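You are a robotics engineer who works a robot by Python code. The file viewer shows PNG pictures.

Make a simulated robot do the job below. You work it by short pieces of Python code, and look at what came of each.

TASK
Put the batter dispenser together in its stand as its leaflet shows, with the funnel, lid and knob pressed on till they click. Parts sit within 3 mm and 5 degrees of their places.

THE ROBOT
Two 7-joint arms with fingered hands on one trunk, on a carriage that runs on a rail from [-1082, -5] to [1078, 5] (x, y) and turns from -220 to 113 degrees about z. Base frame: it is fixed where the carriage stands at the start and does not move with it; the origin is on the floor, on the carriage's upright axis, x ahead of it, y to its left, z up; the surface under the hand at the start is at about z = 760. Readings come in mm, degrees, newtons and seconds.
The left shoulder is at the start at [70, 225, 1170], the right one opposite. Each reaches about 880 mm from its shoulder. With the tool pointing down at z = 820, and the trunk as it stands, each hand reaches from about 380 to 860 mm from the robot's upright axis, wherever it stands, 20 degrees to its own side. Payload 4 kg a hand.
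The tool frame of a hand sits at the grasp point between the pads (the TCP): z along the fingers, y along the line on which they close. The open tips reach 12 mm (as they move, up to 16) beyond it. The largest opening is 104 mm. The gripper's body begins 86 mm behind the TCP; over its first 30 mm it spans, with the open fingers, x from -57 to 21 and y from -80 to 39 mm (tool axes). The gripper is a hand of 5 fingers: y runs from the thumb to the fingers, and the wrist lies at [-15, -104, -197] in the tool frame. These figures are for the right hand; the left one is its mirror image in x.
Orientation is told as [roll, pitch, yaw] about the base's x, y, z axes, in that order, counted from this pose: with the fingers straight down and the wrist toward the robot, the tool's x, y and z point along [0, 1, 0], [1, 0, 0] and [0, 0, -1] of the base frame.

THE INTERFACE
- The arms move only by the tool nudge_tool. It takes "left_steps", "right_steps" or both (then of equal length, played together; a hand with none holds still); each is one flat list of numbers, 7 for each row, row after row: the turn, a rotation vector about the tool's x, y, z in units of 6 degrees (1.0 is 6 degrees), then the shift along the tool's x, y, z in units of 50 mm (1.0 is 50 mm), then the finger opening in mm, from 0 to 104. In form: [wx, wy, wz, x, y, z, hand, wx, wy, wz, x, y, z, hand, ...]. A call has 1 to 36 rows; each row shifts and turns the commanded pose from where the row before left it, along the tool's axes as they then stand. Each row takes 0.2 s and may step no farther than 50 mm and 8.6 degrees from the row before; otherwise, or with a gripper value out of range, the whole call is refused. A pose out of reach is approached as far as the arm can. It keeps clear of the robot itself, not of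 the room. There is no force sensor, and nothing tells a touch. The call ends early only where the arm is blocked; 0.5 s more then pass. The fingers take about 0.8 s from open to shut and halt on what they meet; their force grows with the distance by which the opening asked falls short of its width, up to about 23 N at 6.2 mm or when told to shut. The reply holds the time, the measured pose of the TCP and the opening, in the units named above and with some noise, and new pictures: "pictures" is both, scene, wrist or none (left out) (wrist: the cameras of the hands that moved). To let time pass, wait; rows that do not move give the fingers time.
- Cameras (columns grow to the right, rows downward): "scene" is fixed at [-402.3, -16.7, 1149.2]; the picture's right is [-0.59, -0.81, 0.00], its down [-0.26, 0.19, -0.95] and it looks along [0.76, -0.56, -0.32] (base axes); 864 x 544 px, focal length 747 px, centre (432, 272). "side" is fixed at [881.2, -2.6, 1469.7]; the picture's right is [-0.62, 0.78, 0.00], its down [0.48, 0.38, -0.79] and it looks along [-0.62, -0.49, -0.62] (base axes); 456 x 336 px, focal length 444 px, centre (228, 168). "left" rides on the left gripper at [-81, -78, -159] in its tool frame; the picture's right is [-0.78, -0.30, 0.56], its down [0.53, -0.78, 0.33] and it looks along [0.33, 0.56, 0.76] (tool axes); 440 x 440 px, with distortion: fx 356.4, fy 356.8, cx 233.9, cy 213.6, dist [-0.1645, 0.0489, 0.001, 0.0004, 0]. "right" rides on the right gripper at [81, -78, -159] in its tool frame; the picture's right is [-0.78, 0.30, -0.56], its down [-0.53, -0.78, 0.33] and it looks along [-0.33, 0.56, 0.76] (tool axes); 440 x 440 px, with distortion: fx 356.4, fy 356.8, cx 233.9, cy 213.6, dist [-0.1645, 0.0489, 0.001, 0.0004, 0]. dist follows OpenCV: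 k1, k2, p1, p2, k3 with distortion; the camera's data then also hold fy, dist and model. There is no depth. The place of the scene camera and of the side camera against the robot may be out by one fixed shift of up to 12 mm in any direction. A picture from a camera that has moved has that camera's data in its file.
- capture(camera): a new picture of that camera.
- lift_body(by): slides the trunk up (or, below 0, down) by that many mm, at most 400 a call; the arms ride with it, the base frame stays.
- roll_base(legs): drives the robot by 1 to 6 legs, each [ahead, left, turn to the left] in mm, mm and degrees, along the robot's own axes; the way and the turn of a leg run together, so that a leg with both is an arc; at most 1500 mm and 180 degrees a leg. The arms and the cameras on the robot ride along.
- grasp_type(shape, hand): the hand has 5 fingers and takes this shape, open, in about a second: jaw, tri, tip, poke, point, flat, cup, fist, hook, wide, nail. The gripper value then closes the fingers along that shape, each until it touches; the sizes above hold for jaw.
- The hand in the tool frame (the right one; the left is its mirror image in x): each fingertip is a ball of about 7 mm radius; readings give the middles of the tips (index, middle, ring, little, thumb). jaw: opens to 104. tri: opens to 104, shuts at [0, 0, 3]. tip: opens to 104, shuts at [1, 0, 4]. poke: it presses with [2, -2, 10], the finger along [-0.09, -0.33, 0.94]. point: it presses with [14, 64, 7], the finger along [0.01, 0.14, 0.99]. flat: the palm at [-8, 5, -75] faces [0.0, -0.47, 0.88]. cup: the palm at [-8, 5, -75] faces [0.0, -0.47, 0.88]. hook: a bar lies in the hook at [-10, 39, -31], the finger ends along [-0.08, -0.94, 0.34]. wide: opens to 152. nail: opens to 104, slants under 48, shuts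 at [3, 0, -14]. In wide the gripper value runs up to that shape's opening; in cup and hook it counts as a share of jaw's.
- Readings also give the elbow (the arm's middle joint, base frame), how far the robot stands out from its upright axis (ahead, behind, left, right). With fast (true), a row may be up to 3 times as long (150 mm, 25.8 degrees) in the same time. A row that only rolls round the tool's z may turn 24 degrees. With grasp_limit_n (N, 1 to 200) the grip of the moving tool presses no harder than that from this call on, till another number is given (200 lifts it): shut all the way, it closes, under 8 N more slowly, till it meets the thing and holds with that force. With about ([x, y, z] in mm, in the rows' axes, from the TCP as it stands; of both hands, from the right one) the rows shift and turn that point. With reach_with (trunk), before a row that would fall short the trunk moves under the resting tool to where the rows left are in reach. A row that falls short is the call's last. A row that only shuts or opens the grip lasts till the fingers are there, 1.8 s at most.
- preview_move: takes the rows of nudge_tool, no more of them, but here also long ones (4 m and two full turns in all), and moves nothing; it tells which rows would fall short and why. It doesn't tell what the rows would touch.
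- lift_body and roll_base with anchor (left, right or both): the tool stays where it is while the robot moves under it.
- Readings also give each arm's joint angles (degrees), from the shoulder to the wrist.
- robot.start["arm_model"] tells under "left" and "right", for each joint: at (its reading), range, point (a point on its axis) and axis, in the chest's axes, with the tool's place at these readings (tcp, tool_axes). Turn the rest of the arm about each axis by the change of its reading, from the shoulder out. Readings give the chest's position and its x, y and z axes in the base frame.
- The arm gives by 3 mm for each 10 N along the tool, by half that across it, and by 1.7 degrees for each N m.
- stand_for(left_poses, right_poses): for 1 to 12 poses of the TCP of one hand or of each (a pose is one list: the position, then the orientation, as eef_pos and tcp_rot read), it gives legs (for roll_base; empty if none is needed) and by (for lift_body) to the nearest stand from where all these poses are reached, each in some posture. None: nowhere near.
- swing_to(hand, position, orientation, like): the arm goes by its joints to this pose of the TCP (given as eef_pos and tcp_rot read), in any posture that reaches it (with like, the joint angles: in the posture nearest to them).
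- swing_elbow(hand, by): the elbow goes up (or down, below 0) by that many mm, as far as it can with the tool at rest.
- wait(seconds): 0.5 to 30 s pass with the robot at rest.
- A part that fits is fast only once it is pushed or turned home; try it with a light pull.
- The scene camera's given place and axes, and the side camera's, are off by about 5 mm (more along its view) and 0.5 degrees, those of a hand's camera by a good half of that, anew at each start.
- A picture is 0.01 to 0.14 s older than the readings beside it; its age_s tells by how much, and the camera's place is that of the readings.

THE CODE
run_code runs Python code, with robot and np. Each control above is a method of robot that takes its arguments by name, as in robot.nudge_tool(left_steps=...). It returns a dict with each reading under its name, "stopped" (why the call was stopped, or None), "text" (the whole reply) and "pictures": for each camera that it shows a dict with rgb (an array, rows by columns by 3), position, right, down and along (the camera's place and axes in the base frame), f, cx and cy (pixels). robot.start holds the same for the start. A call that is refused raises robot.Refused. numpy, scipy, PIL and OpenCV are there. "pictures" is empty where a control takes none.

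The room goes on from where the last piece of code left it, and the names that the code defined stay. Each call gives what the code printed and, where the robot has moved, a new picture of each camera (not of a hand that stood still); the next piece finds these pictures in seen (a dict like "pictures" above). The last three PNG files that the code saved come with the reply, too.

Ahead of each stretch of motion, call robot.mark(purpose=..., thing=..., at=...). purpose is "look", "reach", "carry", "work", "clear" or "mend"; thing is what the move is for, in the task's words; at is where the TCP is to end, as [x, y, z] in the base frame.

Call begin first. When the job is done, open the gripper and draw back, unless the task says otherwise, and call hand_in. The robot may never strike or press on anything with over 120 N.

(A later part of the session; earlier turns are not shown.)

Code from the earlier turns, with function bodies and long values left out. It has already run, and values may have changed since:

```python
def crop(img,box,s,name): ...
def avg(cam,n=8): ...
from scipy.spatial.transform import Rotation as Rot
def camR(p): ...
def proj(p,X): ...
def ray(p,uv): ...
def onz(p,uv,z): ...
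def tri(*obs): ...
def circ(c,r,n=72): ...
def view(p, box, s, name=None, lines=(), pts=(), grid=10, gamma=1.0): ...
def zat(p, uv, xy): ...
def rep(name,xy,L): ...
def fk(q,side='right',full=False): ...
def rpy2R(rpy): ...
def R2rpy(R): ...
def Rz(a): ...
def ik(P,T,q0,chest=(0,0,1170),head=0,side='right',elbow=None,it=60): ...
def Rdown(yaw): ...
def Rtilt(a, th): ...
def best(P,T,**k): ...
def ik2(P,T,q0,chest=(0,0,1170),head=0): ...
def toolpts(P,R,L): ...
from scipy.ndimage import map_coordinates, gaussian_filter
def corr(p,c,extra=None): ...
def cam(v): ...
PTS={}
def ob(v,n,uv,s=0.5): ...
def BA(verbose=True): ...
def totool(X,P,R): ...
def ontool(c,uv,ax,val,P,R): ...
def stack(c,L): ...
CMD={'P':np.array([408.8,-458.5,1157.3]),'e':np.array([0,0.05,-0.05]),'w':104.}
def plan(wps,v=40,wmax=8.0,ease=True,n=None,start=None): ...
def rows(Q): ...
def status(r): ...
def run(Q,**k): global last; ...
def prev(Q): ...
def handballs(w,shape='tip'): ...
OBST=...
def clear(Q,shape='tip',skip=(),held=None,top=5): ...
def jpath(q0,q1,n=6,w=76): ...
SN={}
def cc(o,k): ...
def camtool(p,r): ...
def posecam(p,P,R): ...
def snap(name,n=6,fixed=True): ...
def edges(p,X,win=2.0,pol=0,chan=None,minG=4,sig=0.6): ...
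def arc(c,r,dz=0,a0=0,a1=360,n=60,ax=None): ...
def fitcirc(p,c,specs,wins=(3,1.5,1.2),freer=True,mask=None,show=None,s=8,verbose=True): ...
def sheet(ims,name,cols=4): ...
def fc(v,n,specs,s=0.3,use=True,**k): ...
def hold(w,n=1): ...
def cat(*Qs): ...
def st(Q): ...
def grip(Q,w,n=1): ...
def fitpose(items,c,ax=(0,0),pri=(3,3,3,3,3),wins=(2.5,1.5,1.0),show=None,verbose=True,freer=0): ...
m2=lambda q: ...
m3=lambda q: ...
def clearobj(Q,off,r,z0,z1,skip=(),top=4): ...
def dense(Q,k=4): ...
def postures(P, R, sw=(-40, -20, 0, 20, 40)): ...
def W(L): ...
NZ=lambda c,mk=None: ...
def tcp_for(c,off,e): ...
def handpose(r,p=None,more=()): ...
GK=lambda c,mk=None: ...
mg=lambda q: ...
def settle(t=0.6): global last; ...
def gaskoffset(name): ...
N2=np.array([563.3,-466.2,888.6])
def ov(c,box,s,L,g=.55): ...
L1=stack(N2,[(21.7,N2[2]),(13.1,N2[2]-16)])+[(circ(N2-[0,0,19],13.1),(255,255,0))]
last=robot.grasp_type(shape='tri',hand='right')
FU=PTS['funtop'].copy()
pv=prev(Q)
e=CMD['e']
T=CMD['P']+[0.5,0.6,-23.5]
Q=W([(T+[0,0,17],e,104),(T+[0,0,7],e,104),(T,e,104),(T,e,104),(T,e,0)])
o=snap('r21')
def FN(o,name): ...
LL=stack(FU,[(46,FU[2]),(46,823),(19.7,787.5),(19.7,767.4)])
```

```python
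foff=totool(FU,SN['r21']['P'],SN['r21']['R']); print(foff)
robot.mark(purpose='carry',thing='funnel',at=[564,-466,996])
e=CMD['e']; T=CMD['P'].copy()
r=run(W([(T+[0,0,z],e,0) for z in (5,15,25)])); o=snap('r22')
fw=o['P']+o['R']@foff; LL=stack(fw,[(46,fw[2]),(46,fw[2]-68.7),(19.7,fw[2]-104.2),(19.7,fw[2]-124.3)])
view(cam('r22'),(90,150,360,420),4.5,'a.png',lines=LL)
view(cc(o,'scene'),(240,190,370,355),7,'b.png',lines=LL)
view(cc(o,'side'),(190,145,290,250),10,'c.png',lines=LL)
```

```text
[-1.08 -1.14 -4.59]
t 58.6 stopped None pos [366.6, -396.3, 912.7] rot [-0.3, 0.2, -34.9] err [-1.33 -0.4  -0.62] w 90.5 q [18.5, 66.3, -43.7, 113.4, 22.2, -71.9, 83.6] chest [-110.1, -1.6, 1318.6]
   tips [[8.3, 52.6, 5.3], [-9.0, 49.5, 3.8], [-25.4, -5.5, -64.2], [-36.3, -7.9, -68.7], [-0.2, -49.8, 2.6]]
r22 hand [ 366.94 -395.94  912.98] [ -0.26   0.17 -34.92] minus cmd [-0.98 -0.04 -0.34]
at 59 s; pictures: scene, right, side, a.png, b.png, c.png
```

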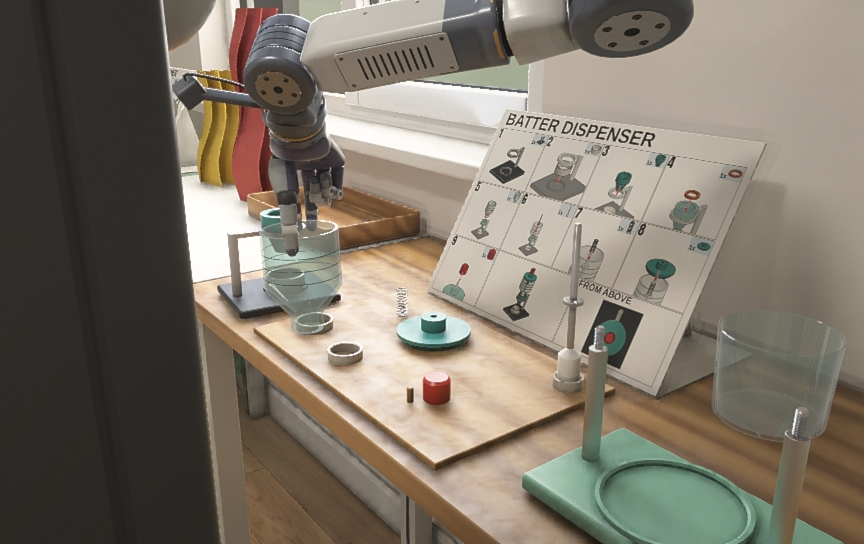

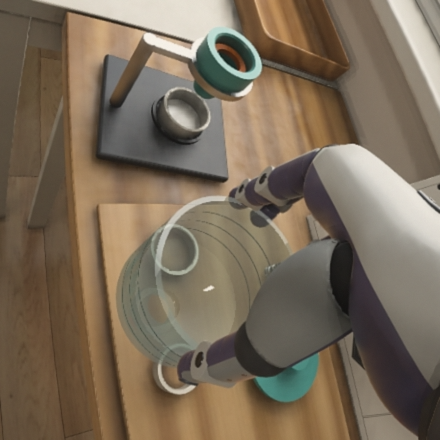

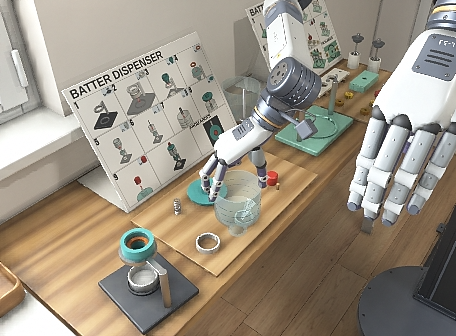

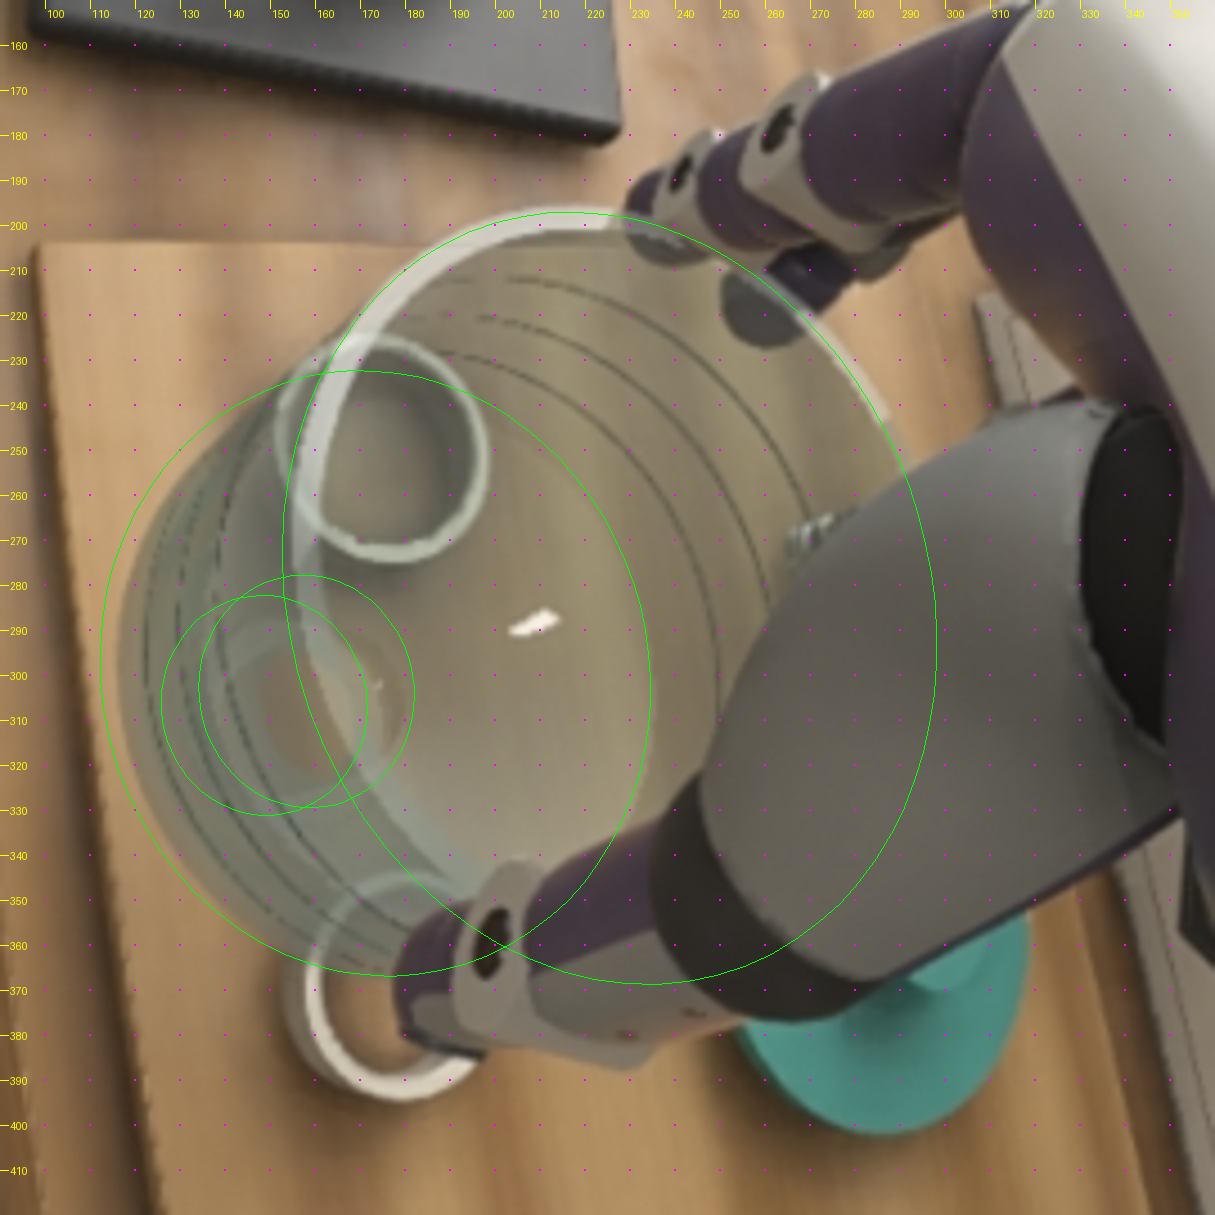

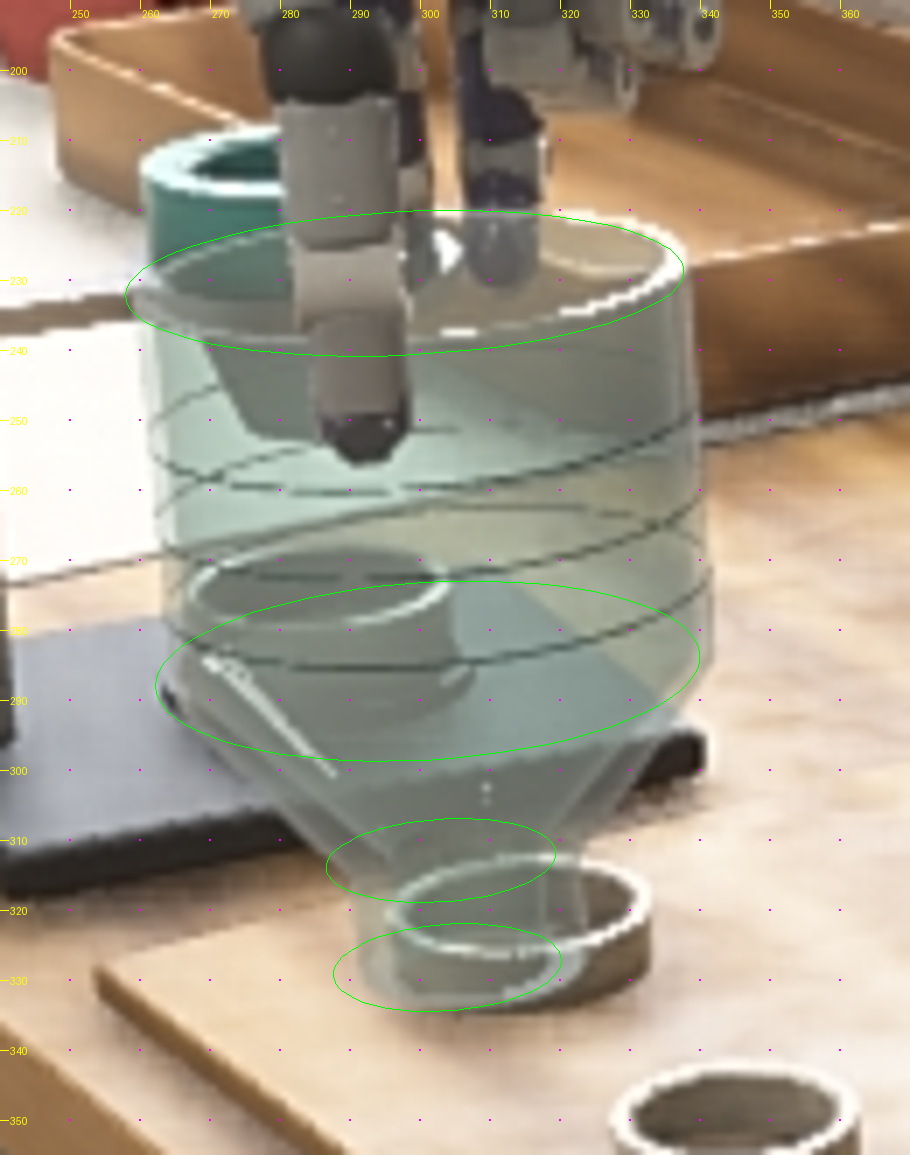

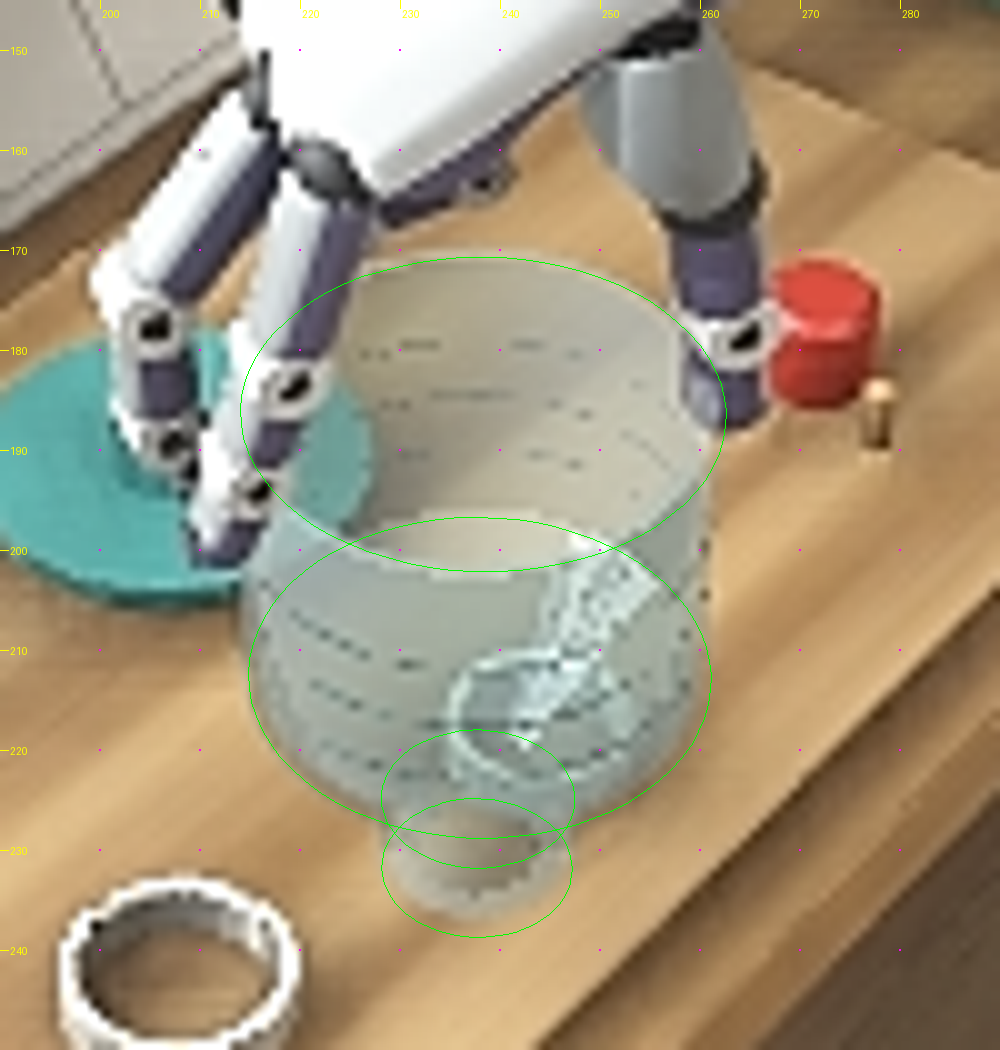

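```python
_edges=edges
def edges(p,X,win=2.0,pol=0,chan=None,minG=4,sig=0.6):
    if pol!='ridge': return _edges(p,X,win,pol,chan,minG,sig)
    img=gaussian_filter(p['rgb'].astype(float).mean(2),0.5)
    uv=proj(p,X); t=np.gradient(uv,axis=0); n=np.stack([t[:,1],-t[:,0]],1); n/=np.linalg.norm(n,axis=1,keepdims=True)+1e-9
    s=np.arange(-win-1.5,win+1.51,0.1); out=[]
    for i in range(len(uv)):
        q=uv[i]+s[:,None]*n[i]
        if q.min()<1 or q[:,0].max()>img.shape[1]-1 or q[:,1].max()>img.shape[0]-1: continue
        pr=map_coordinates(img,[q[:,1]-.5,q[:,0]-.5],order=3,prefilter=False)
        G=np.minimum(pr[:-30],pr[30:])*0.5+(pr[:-30]+pr[30:])*0.25-pr[15:-15]; k=int(np.argmax(G))
        if G[k]>minG and 0<k<len(G)-1: out.append((i,q[k+15],n[i]))
    return out
csc=cam('sc'); DZ=[]
for v in (282.3,295,307.3):
    X=ray(csc,(297,v)); best_=None
    zs=np.arange(820,890,.2); d=[np.abs(proj(csc,arc((FU[0],FU[1],z),46.1,0,150,156,3))[:,1].mean()-v) for z in zs]; z=zs[np.argmin(d)]
    x=fitpose([(csc,dict(r=46.1,pol='ridge',a=(95,215),minG=3)),(cam('r7'),dict(r=46.1,pol='ridge',a=(110,230),minG=2)),(cam('r20'),dict(r=46.1,pol='ridge',a=(-100,-20),minG=2,mask=lambda q:q[0]<248))],(FU[0],FU[1],z),pri=(.3,.3,3,.01,.01),wins=(1.5,1)); DZ.append(x[2]-FU[2])
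print(DZ)
def FN(o,name,use=('h','sc','sd')):
    c=cam(name); csc=cc(o,'scene'); csd=cc(o,'side'); mk=lambda q:q[0]+0.35*q[1]<345 and q[1]<338 and not (q[0]>225 and q[1]<232); L=[]
    L+=[(c,dict(r=46,minG=2,a=(-130,150),n=90,mask=mk)),(c,dict(r=43,minG=2,a=(-10,150),mask=mk))]
    for dz in DZ:
        L+=[(c,dict(r=46.1,dz=dz,pol='ridge',a=(-120,130),n=90,minG=2,mask=mk))]
        if 'sc' in use: L+=[(csc,dict(r=46.1,dz=dz,pol='ridge',a=(95,215),minG=3))]
        if 'sd' in use: L+=[(csd,dict(r=46.1,dz=dz,pol='ridge',a=(0,110),n=30,minG=5))]
    return L
sh=[]; o=SN['r22']; x=fitpose(FN(o,'r22'),fw,ax=(1,2),show=sh); sheet(sh,'a.png',3)
```

```text
pose c [ 365.71 -397.96  867.71] lean [-0.  0.] r [46.1 46.1 46.1] n [60, 53, 51] mad 0.15
  pose c [ 365.6 -398.   852.7] lean [-0.  0.] r [46.1  46.1  46.11] n [57, 51, 59] mad 0.18
  pose c [ 365.53 -397.85  837.82] lean [-0.  0.] r [46.1  46.1  46.11] n [60, 51, 49] mad 0.11
[np.float64(-24.104642541579665), np.float64(-39.11720818858146), np.float64(-53.99396096683586)]
  pose c [ 366.91 -397.84  917.57] lean [2.37 0.63] r [46.   42.99 46.11 46.1  46.1  46.1  46.1  46.1  46.1  46.1  46.1 ] n [41, 45, 48, 58, 23, 45, 57, 22, 56, 60, 15] mad 0.16
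at 59 s; pictures: a.png
```

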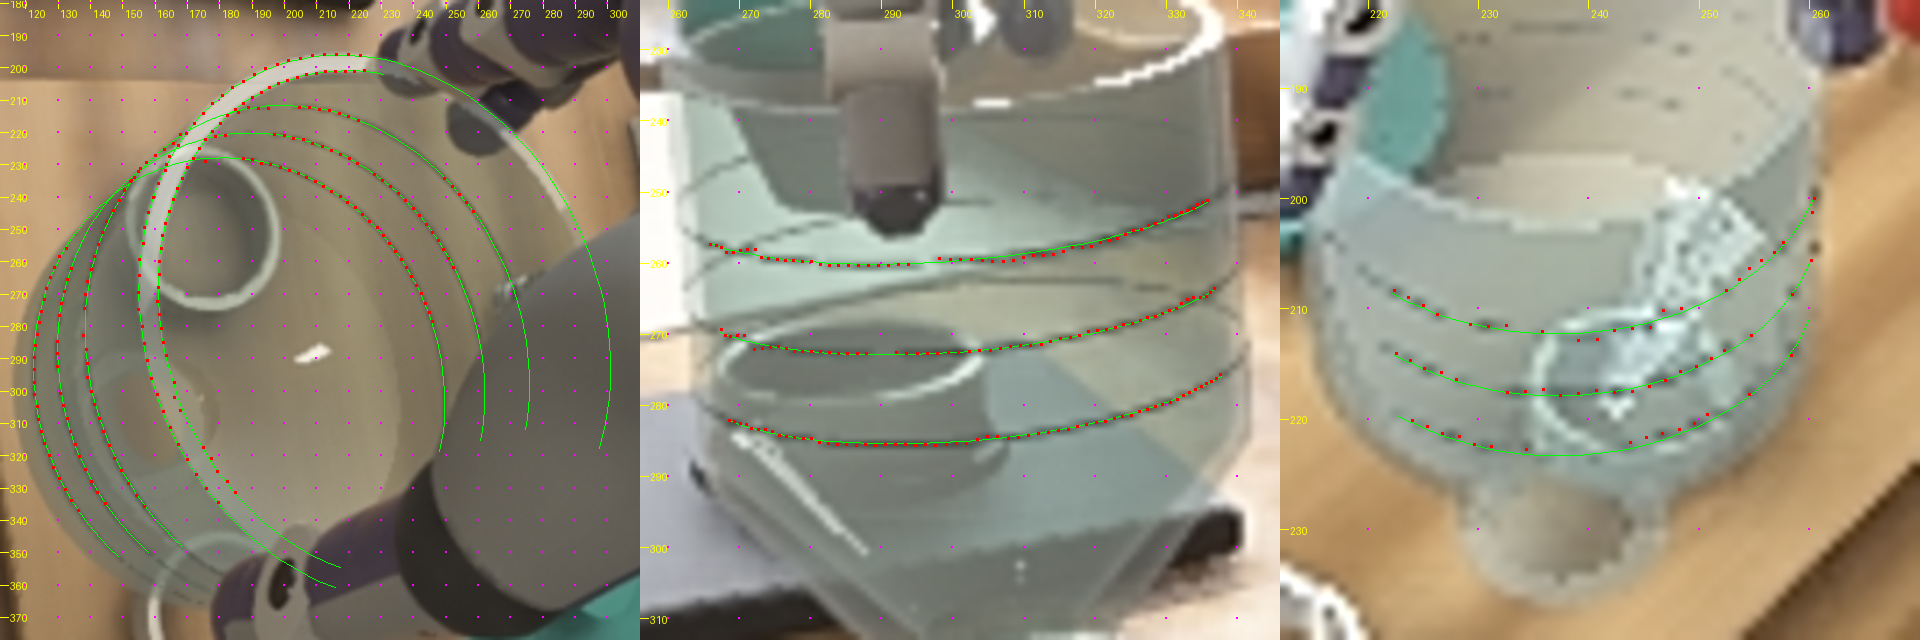

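```python
def level(lean,e): return R2rpy(Rot.from_rotvec(np.radians([lean[1],-lean[0],0])).as_matrix()@rpy2R(e))
foff=totool(x[:3],o['P'],o['R']); e=level(x[3:5],CMD['e']); print(foff,e)
OBST.pop('funnel'); OBST.pop('fneck'); NA=np.array([563.3,-466.2,888.6]); FH=124.4
T=tcp_for((NA[0],NA[1],NA[2]+FH+8),foff,e)-np.array([-0.8,0.5,-1.2]); print(T)
Q=plan([((385,-403,975),(CMD['e']+e)/2,0),((480,-438,1032),e,0),(T+[-8,3,12],e,0),(T,e,0)],v=36)
clearobj(dense(Q),foff,20,-124.4,-100); clearobj(dense(Q),foff,46,-85,0); pv=prev(Q)
def funlines(x):
    ax=np.radians(x[3:5]); return [arc(x[:3],r_,dz,ax=ax,n=72) for r_,dz in [(46,0),(46,-68.7),(19.7,-104.2),(19.7,-FH)]]
def funbot(x): return x[:3]-FH*np.array([np.sin(np.radians(x[3])),np.sin(np.radians(x[4])),1])
def funlook(name,x0,ax=(0,0)):
    o=snap(name); sh=[]; x=fitpose(FN(o,name),o['P']+o['R']@foff if x0 is None else x0,ax=ax,show=sh); print('neck bottom',funbot(x),'minus nozzle',funbot(x)-NA,'in hand',totool(x[:3],o['P'],o['R']))
    LL=funlines(x)+[(L,(255,255,0)) for L in stack(NA,[(28.8,NA[2]),(21.7,NA[2])])]
    sheet(sh,'a.png',3); sheet([view(cc(o,'scene'),(235,165,325,255),10,None,lines=LL[2:]),view(cc(o,'side'),(100,195,175,270),12,None,lines=LL[2:])],'b.png')
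    return o,x
if 'every row' in pv['text']:
    r=run(Q); settle(); o,x=funlook('r23',None)
```

```text
[-1.6   1.05 -4.59] [  1.87  -1.58 -35.03]
[ 564.35 -464.74 1017.64]
load clear [('nozzle', (9.8, 39)), ('ringB', (20.7, 0)), ('ringA', (24.3, 0)), ('sring', (30.8, 39))]
load clear [('nozzle', (49.2, 39)), ('ringA', (55.9, 0)), ('ringB', (55.9, 0)), ('sring', (70.2, 39))]
10 rows: every row is in reach
right fingertips at the last pose, as now bent (base frame): [[612.0, -488.0, 1014.0], [600.0, -501.0, 1014.0], [542.0, -483.0, 1080.0], [535.0, -491.0, 1085.0], [523.0, -436.0, 1013.0]]
t 61.1 stopped None pos [562.3, -466.2, 1017.4] rot [1.8, -1.6, -34.9] err [-2.05 -1.46 -0.24] w 90.5 q [49.4, 48.7, -40.6, 74.6, 33.0, -70.8, 50.9] chest [-110.1, -1.8, 1318.8]
   tips [[8.3, 52.6, 5.3], [-9.0, 49.5, 3.8], [-24.5, -4.6, -65.8], [-37.6, -4.8, -69.6], [-0.2, -49.8, 2.6]]
t 61.7 stopped None pos [562.3, -466.1, 1017.5] rot [1.8, -1.6, -34.9] err [-2.05 -1.36 -0.14] w 90.5 q [49.3, 48.8, -40.6, 74.8, 32.9, -70.8, 51.1] chest [-110.0, -1.7, 1318.8]
   tips [[8.3, 52.6, 5.3], [-9.0, 49.5, 3.8], [-24.5, -4.6, -65.8], [-37.6, -4.8, -69.6], [-0.2, -49.8, 2.6]]
r23 hand [ 562.77 -466.18 1017.66] [  1.78  -1.57 -34.94] minus cmd [-1.57 -1.44  0.03]
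  pose c [ 562.72 -468.43 1021.66] lean [-0.03  0.25] r [46.   42.99 46.11 46.1  46.1  46.11 46.1  46.1  46.1  46.1  46.1 ] n [40, 44, 35, 57, 22, 54, 60, 23, 59, 60, 16] mad 0.19
neck bottom [ 562.79 -468.98  897.26] minus nozzle [-0.51 -2.78  8.66] in hand [-1.76  1.36 -4.01]
at 62 s; pictures: scene, right, side, a.png, b.png
```

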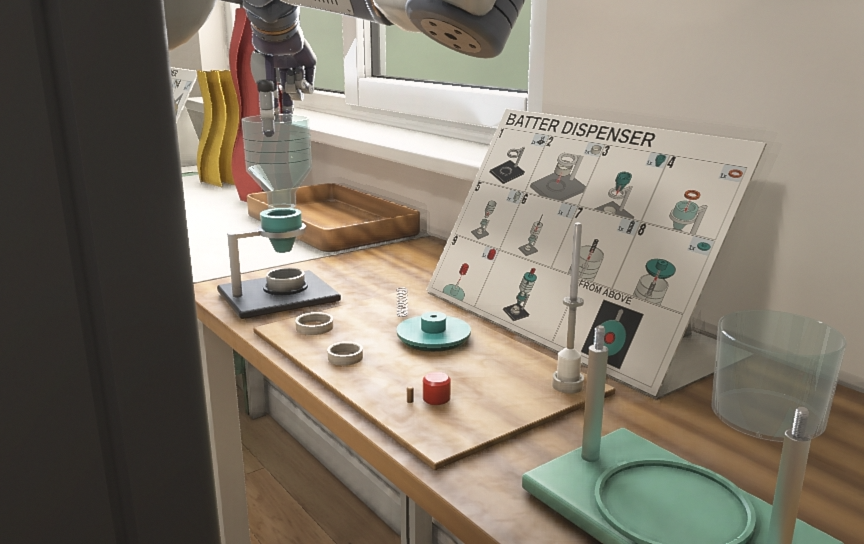

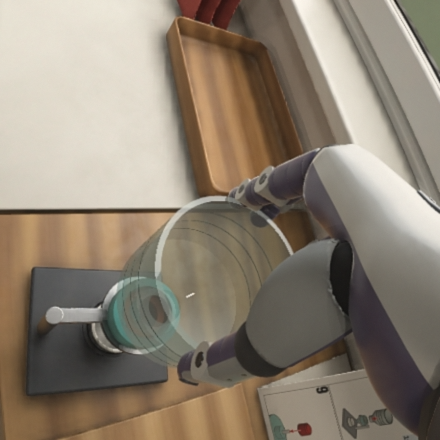

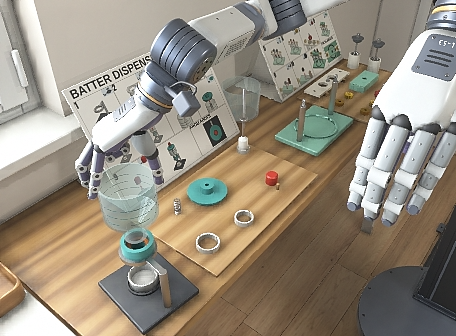

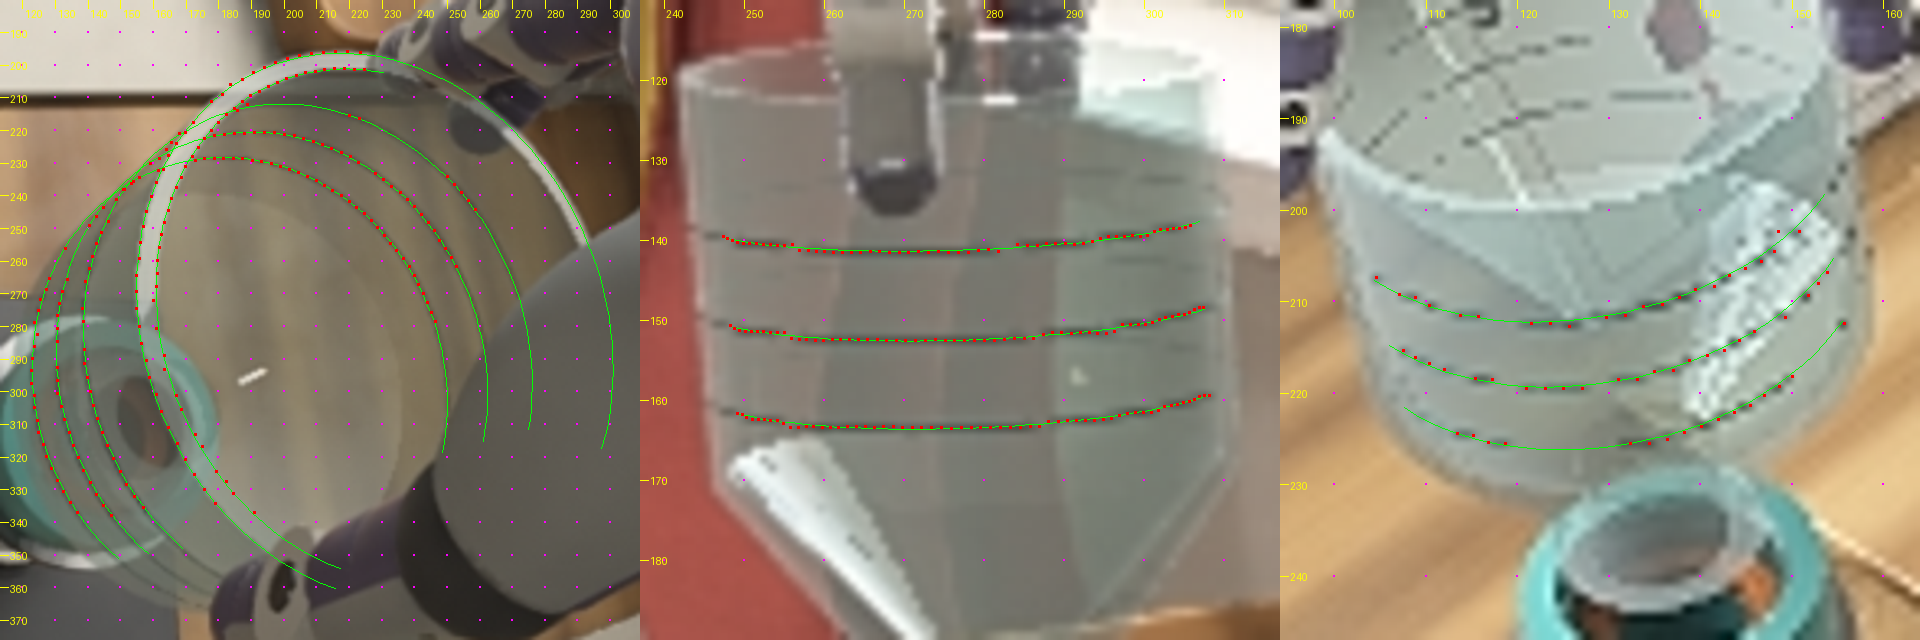

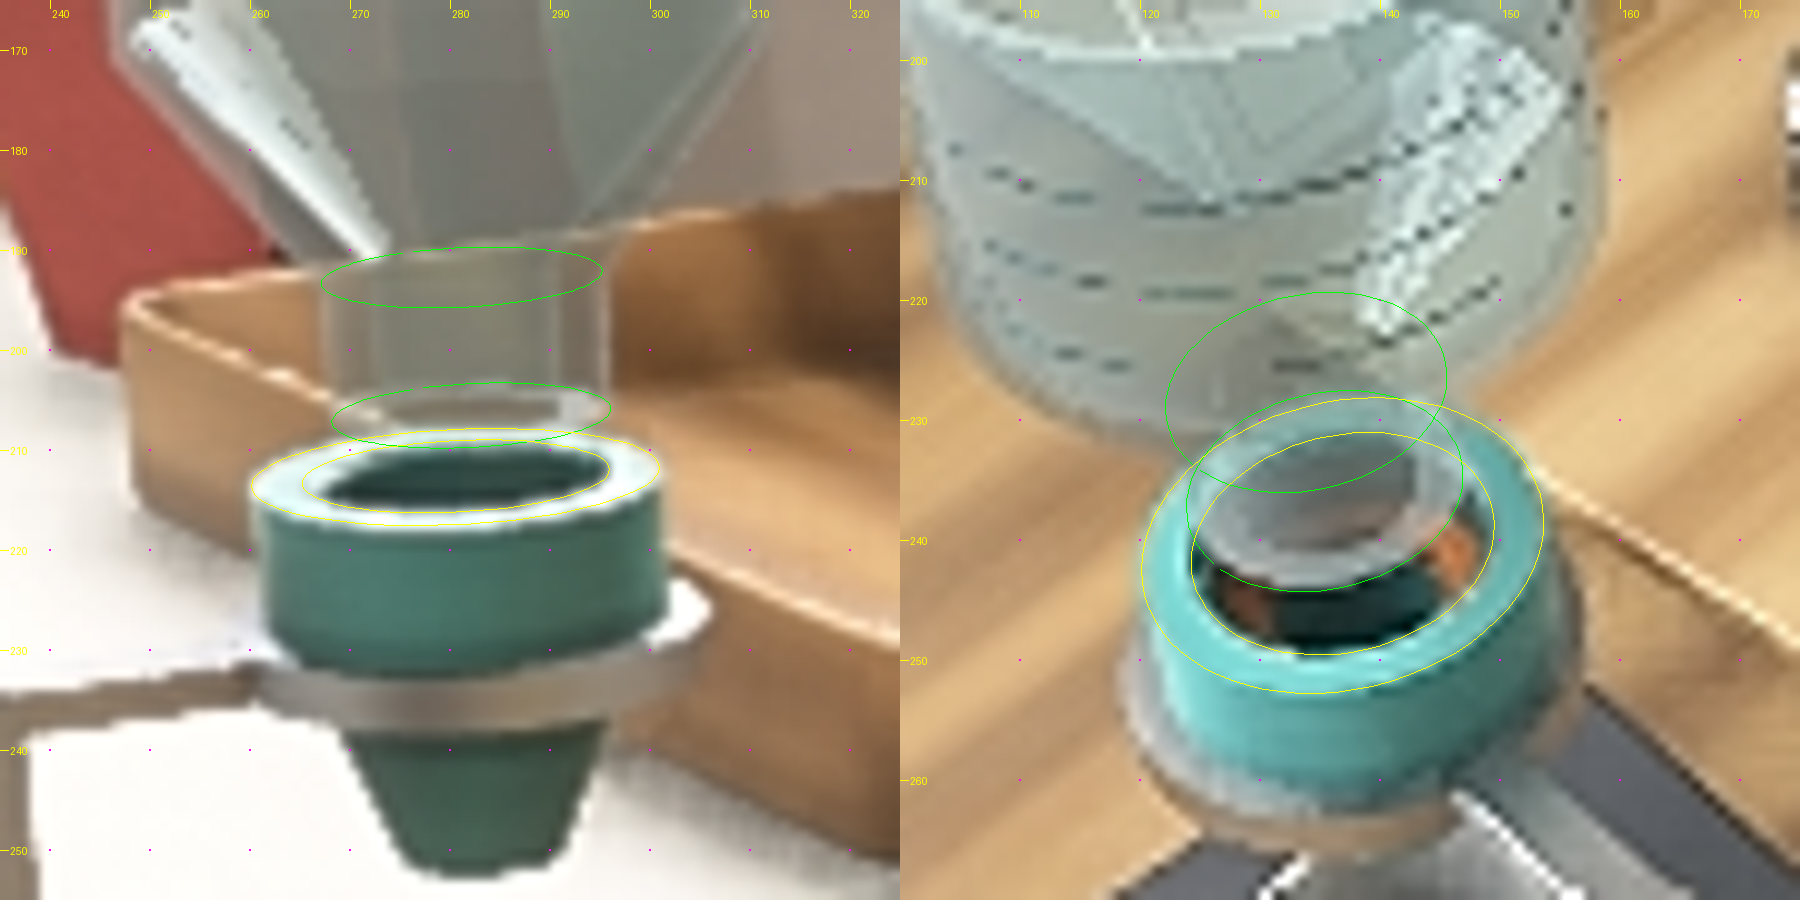

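```python
e=CMD['e']; T=CMD['P']+[0.5,2.6,-7.0]
r=run(W([(T+[0,0,4],e,0),(T,e,0)])); o,x=funlook('r24',None)
```

```text
t 62.3 stopped None pos [564.4, -462.0, 1009.7] rot [1.7, -1.6, -34.9] err [-0.45  0.14 -0.94] w 90.5 q [48.9, 48.2, -40.8, 74.6, 32.2, -70.3, 51.6] chest [-109.9, -1.6, 1318.8]
   tips [[8.3, 52.6, 5.3], [-9.0, 49.5, 3.8], [-24.5, -4.6, -65.8], [-37.6, -4.8, -69.6], [-0.2, -49.8, 2.6]]
r24 hand [ 564.27 -461.8  1010.54] [  1.74  -1.63 -34.88] minus cmd [-0.58  0.34 -0.09]
  pose c [ 564.22 -464.13 1014.34] lean [-0.19  0.29] r [46.   42.99 46.11 46.1  46.1  46.11 46.1  46.1  46.1  46.1  46.1 ] n [40, 46, 37, 56, 19, 53, 58, 19, 55, 59, 21] mad 0.20
neck bottom [ 564.63 -464.76  889.94] minus nozzle [1.33 1.44 1.34] in hand [-1.83  1.41 -3.82]
at 62 s; pictures: scene, right, side, a.png, b.png
```

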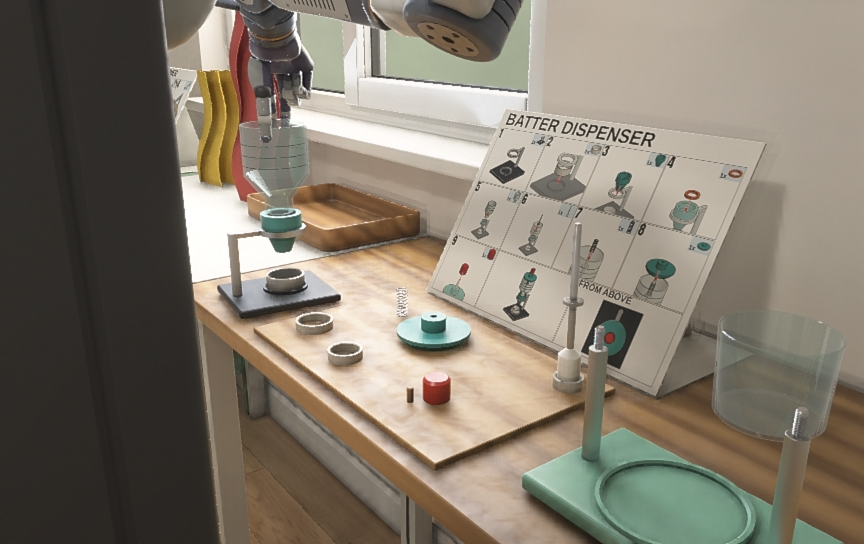

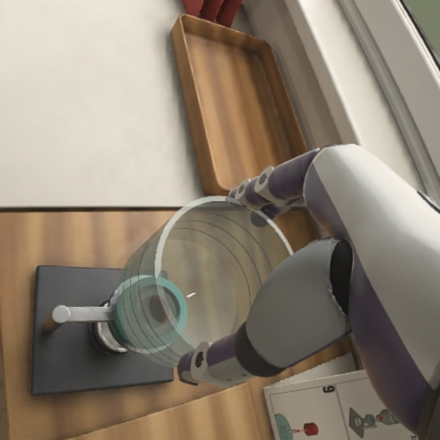

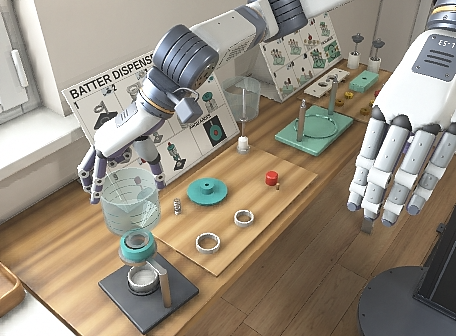

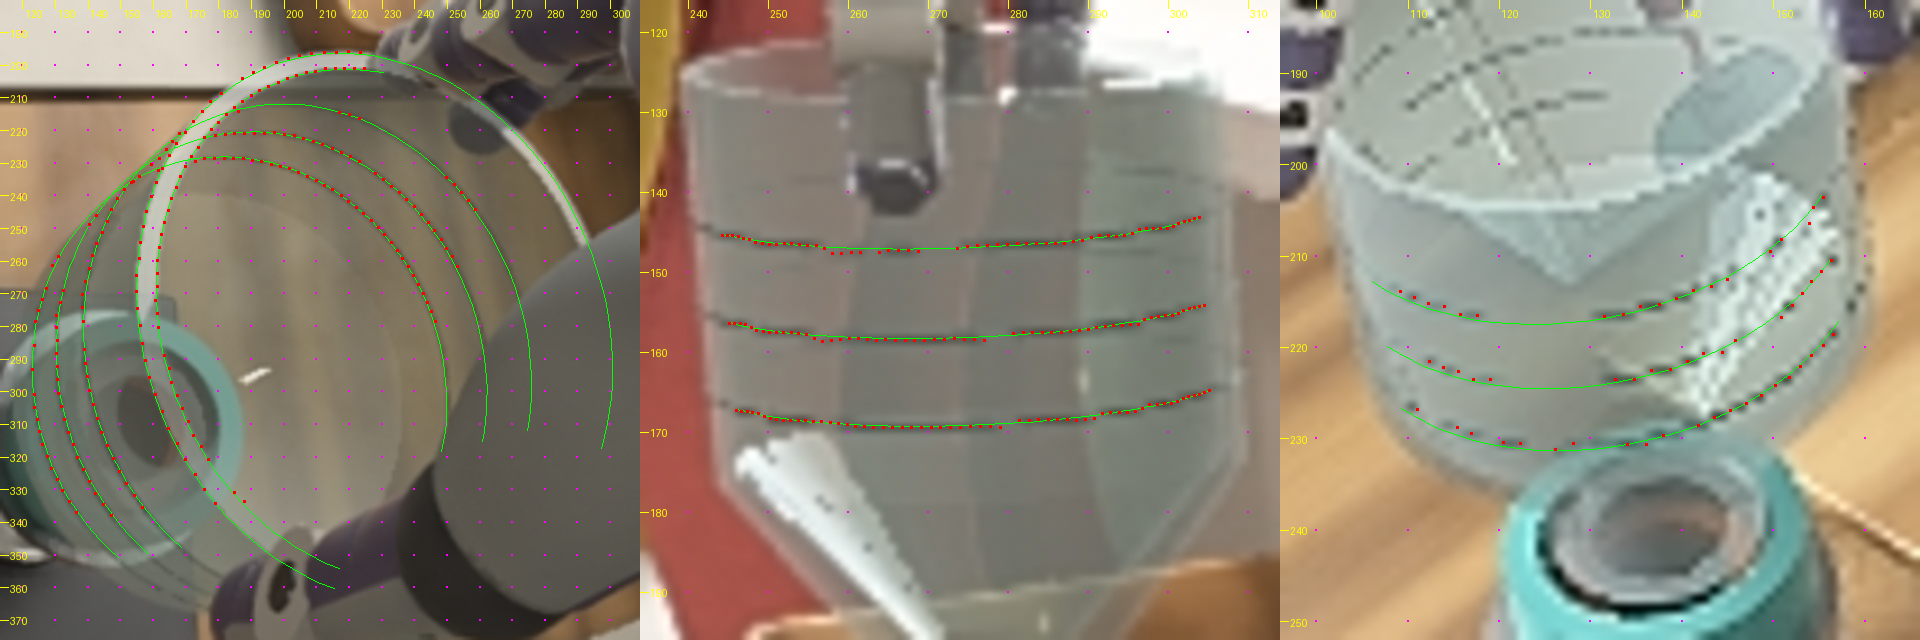

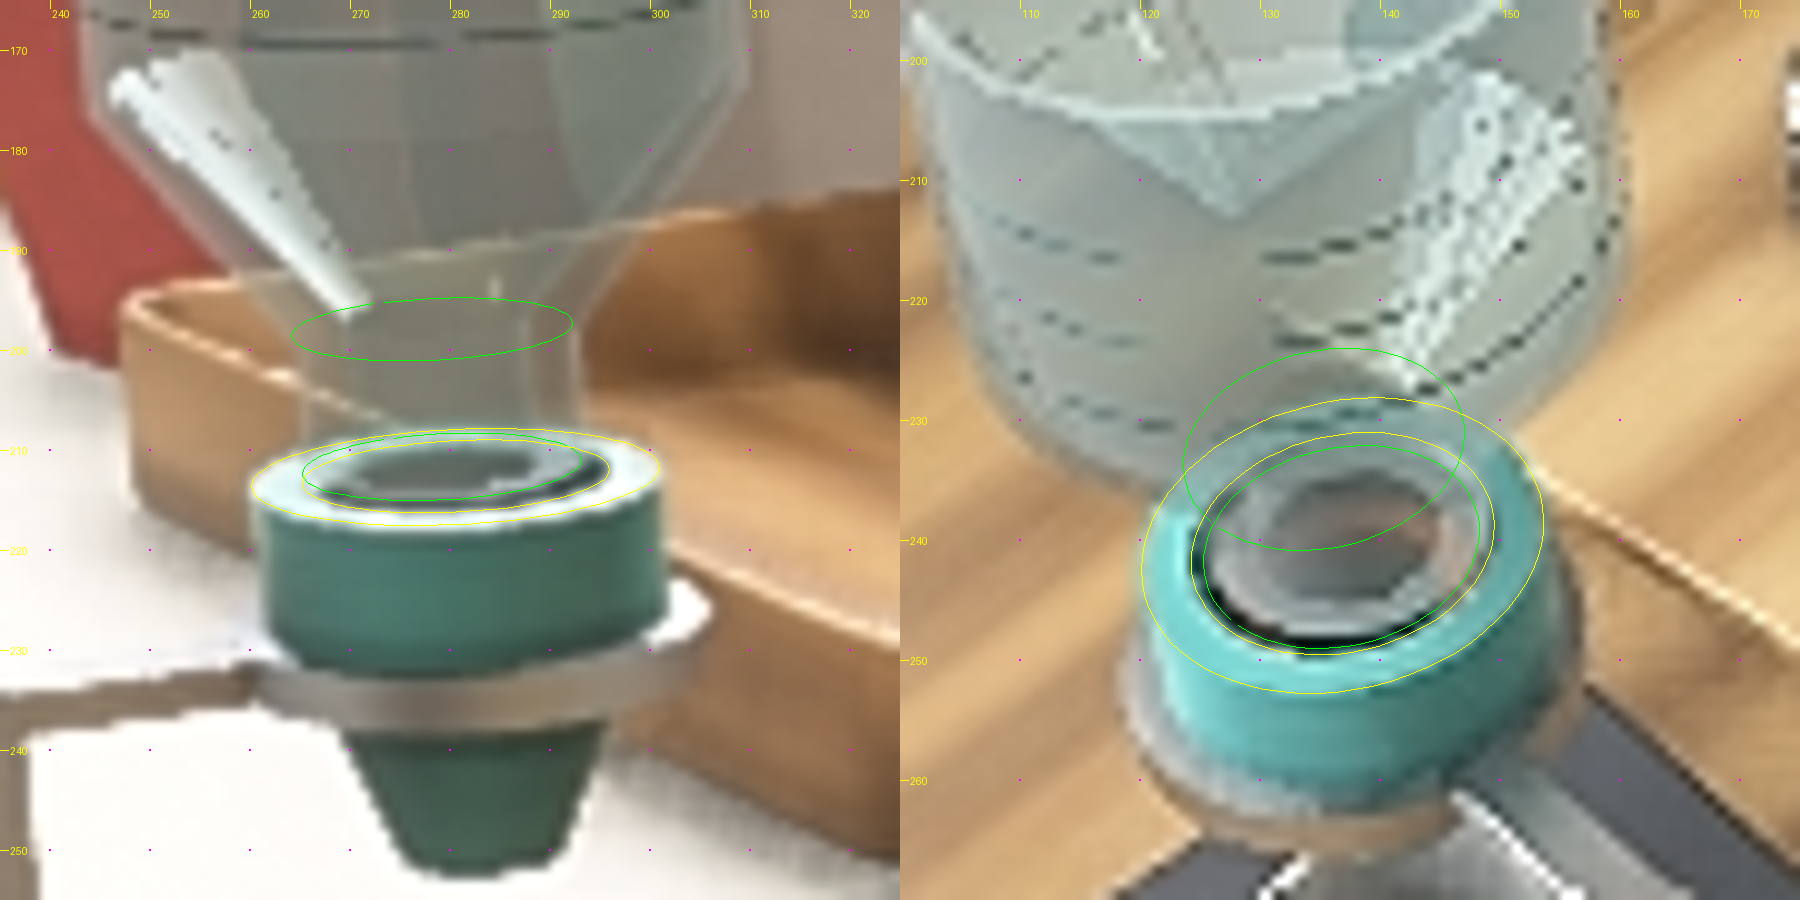

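```python
e=CMD['e']; T=CMD['P']+[-1.1,-1.2,0]
r=run(W([(T+[0,0,z],e,0) for z in (-1,-3.5,-7,-10)])); o,x=funlook('r25',None)
```

```text
t 63.7 stopped None pos [562.8, -464.6, 998.0] rot [1.7, -1.6, -34.9] err [-0.95 -1.26 -2.64] w 90.0 q [47.9, 47.9, -40.9, 73.8, 31.7, -68.9, 51.9] chest [-109.9, -1.7, 1318.8]
   tips [[7.8, 52.7, 5.3], [-8.6, 49.2, 4.7], [-24.5, -4.6, -65.8], [-37.6, -4.8, -69.6], [-1.2, -51.3, 2.9]]
r25 hand [ 563.42 -463.62  998.54] [  1.73  -1.61 -34.91] minus cmd [-0.33 -0.28 -2.1 ]
  pose c [ 562.78 -465.71 1002.93] lean [-0.23 -0.18] r [46.   42.99 46.11 46.1  46.1  46.1  46.1  46.1  46.1  46.1  46.1 ] n [39, 45, 44, 59, 26, 48, 60, 24, 58, 59, 23] mad 0.11
neck bottom [ 563.28 -465.31  878.53] minus nozzle [ -0.02   0.89 -10.07] in hand [-1.95  0.79 -4.44]
at 64 s; pictures: scene, right, side, a.png, b.png
```

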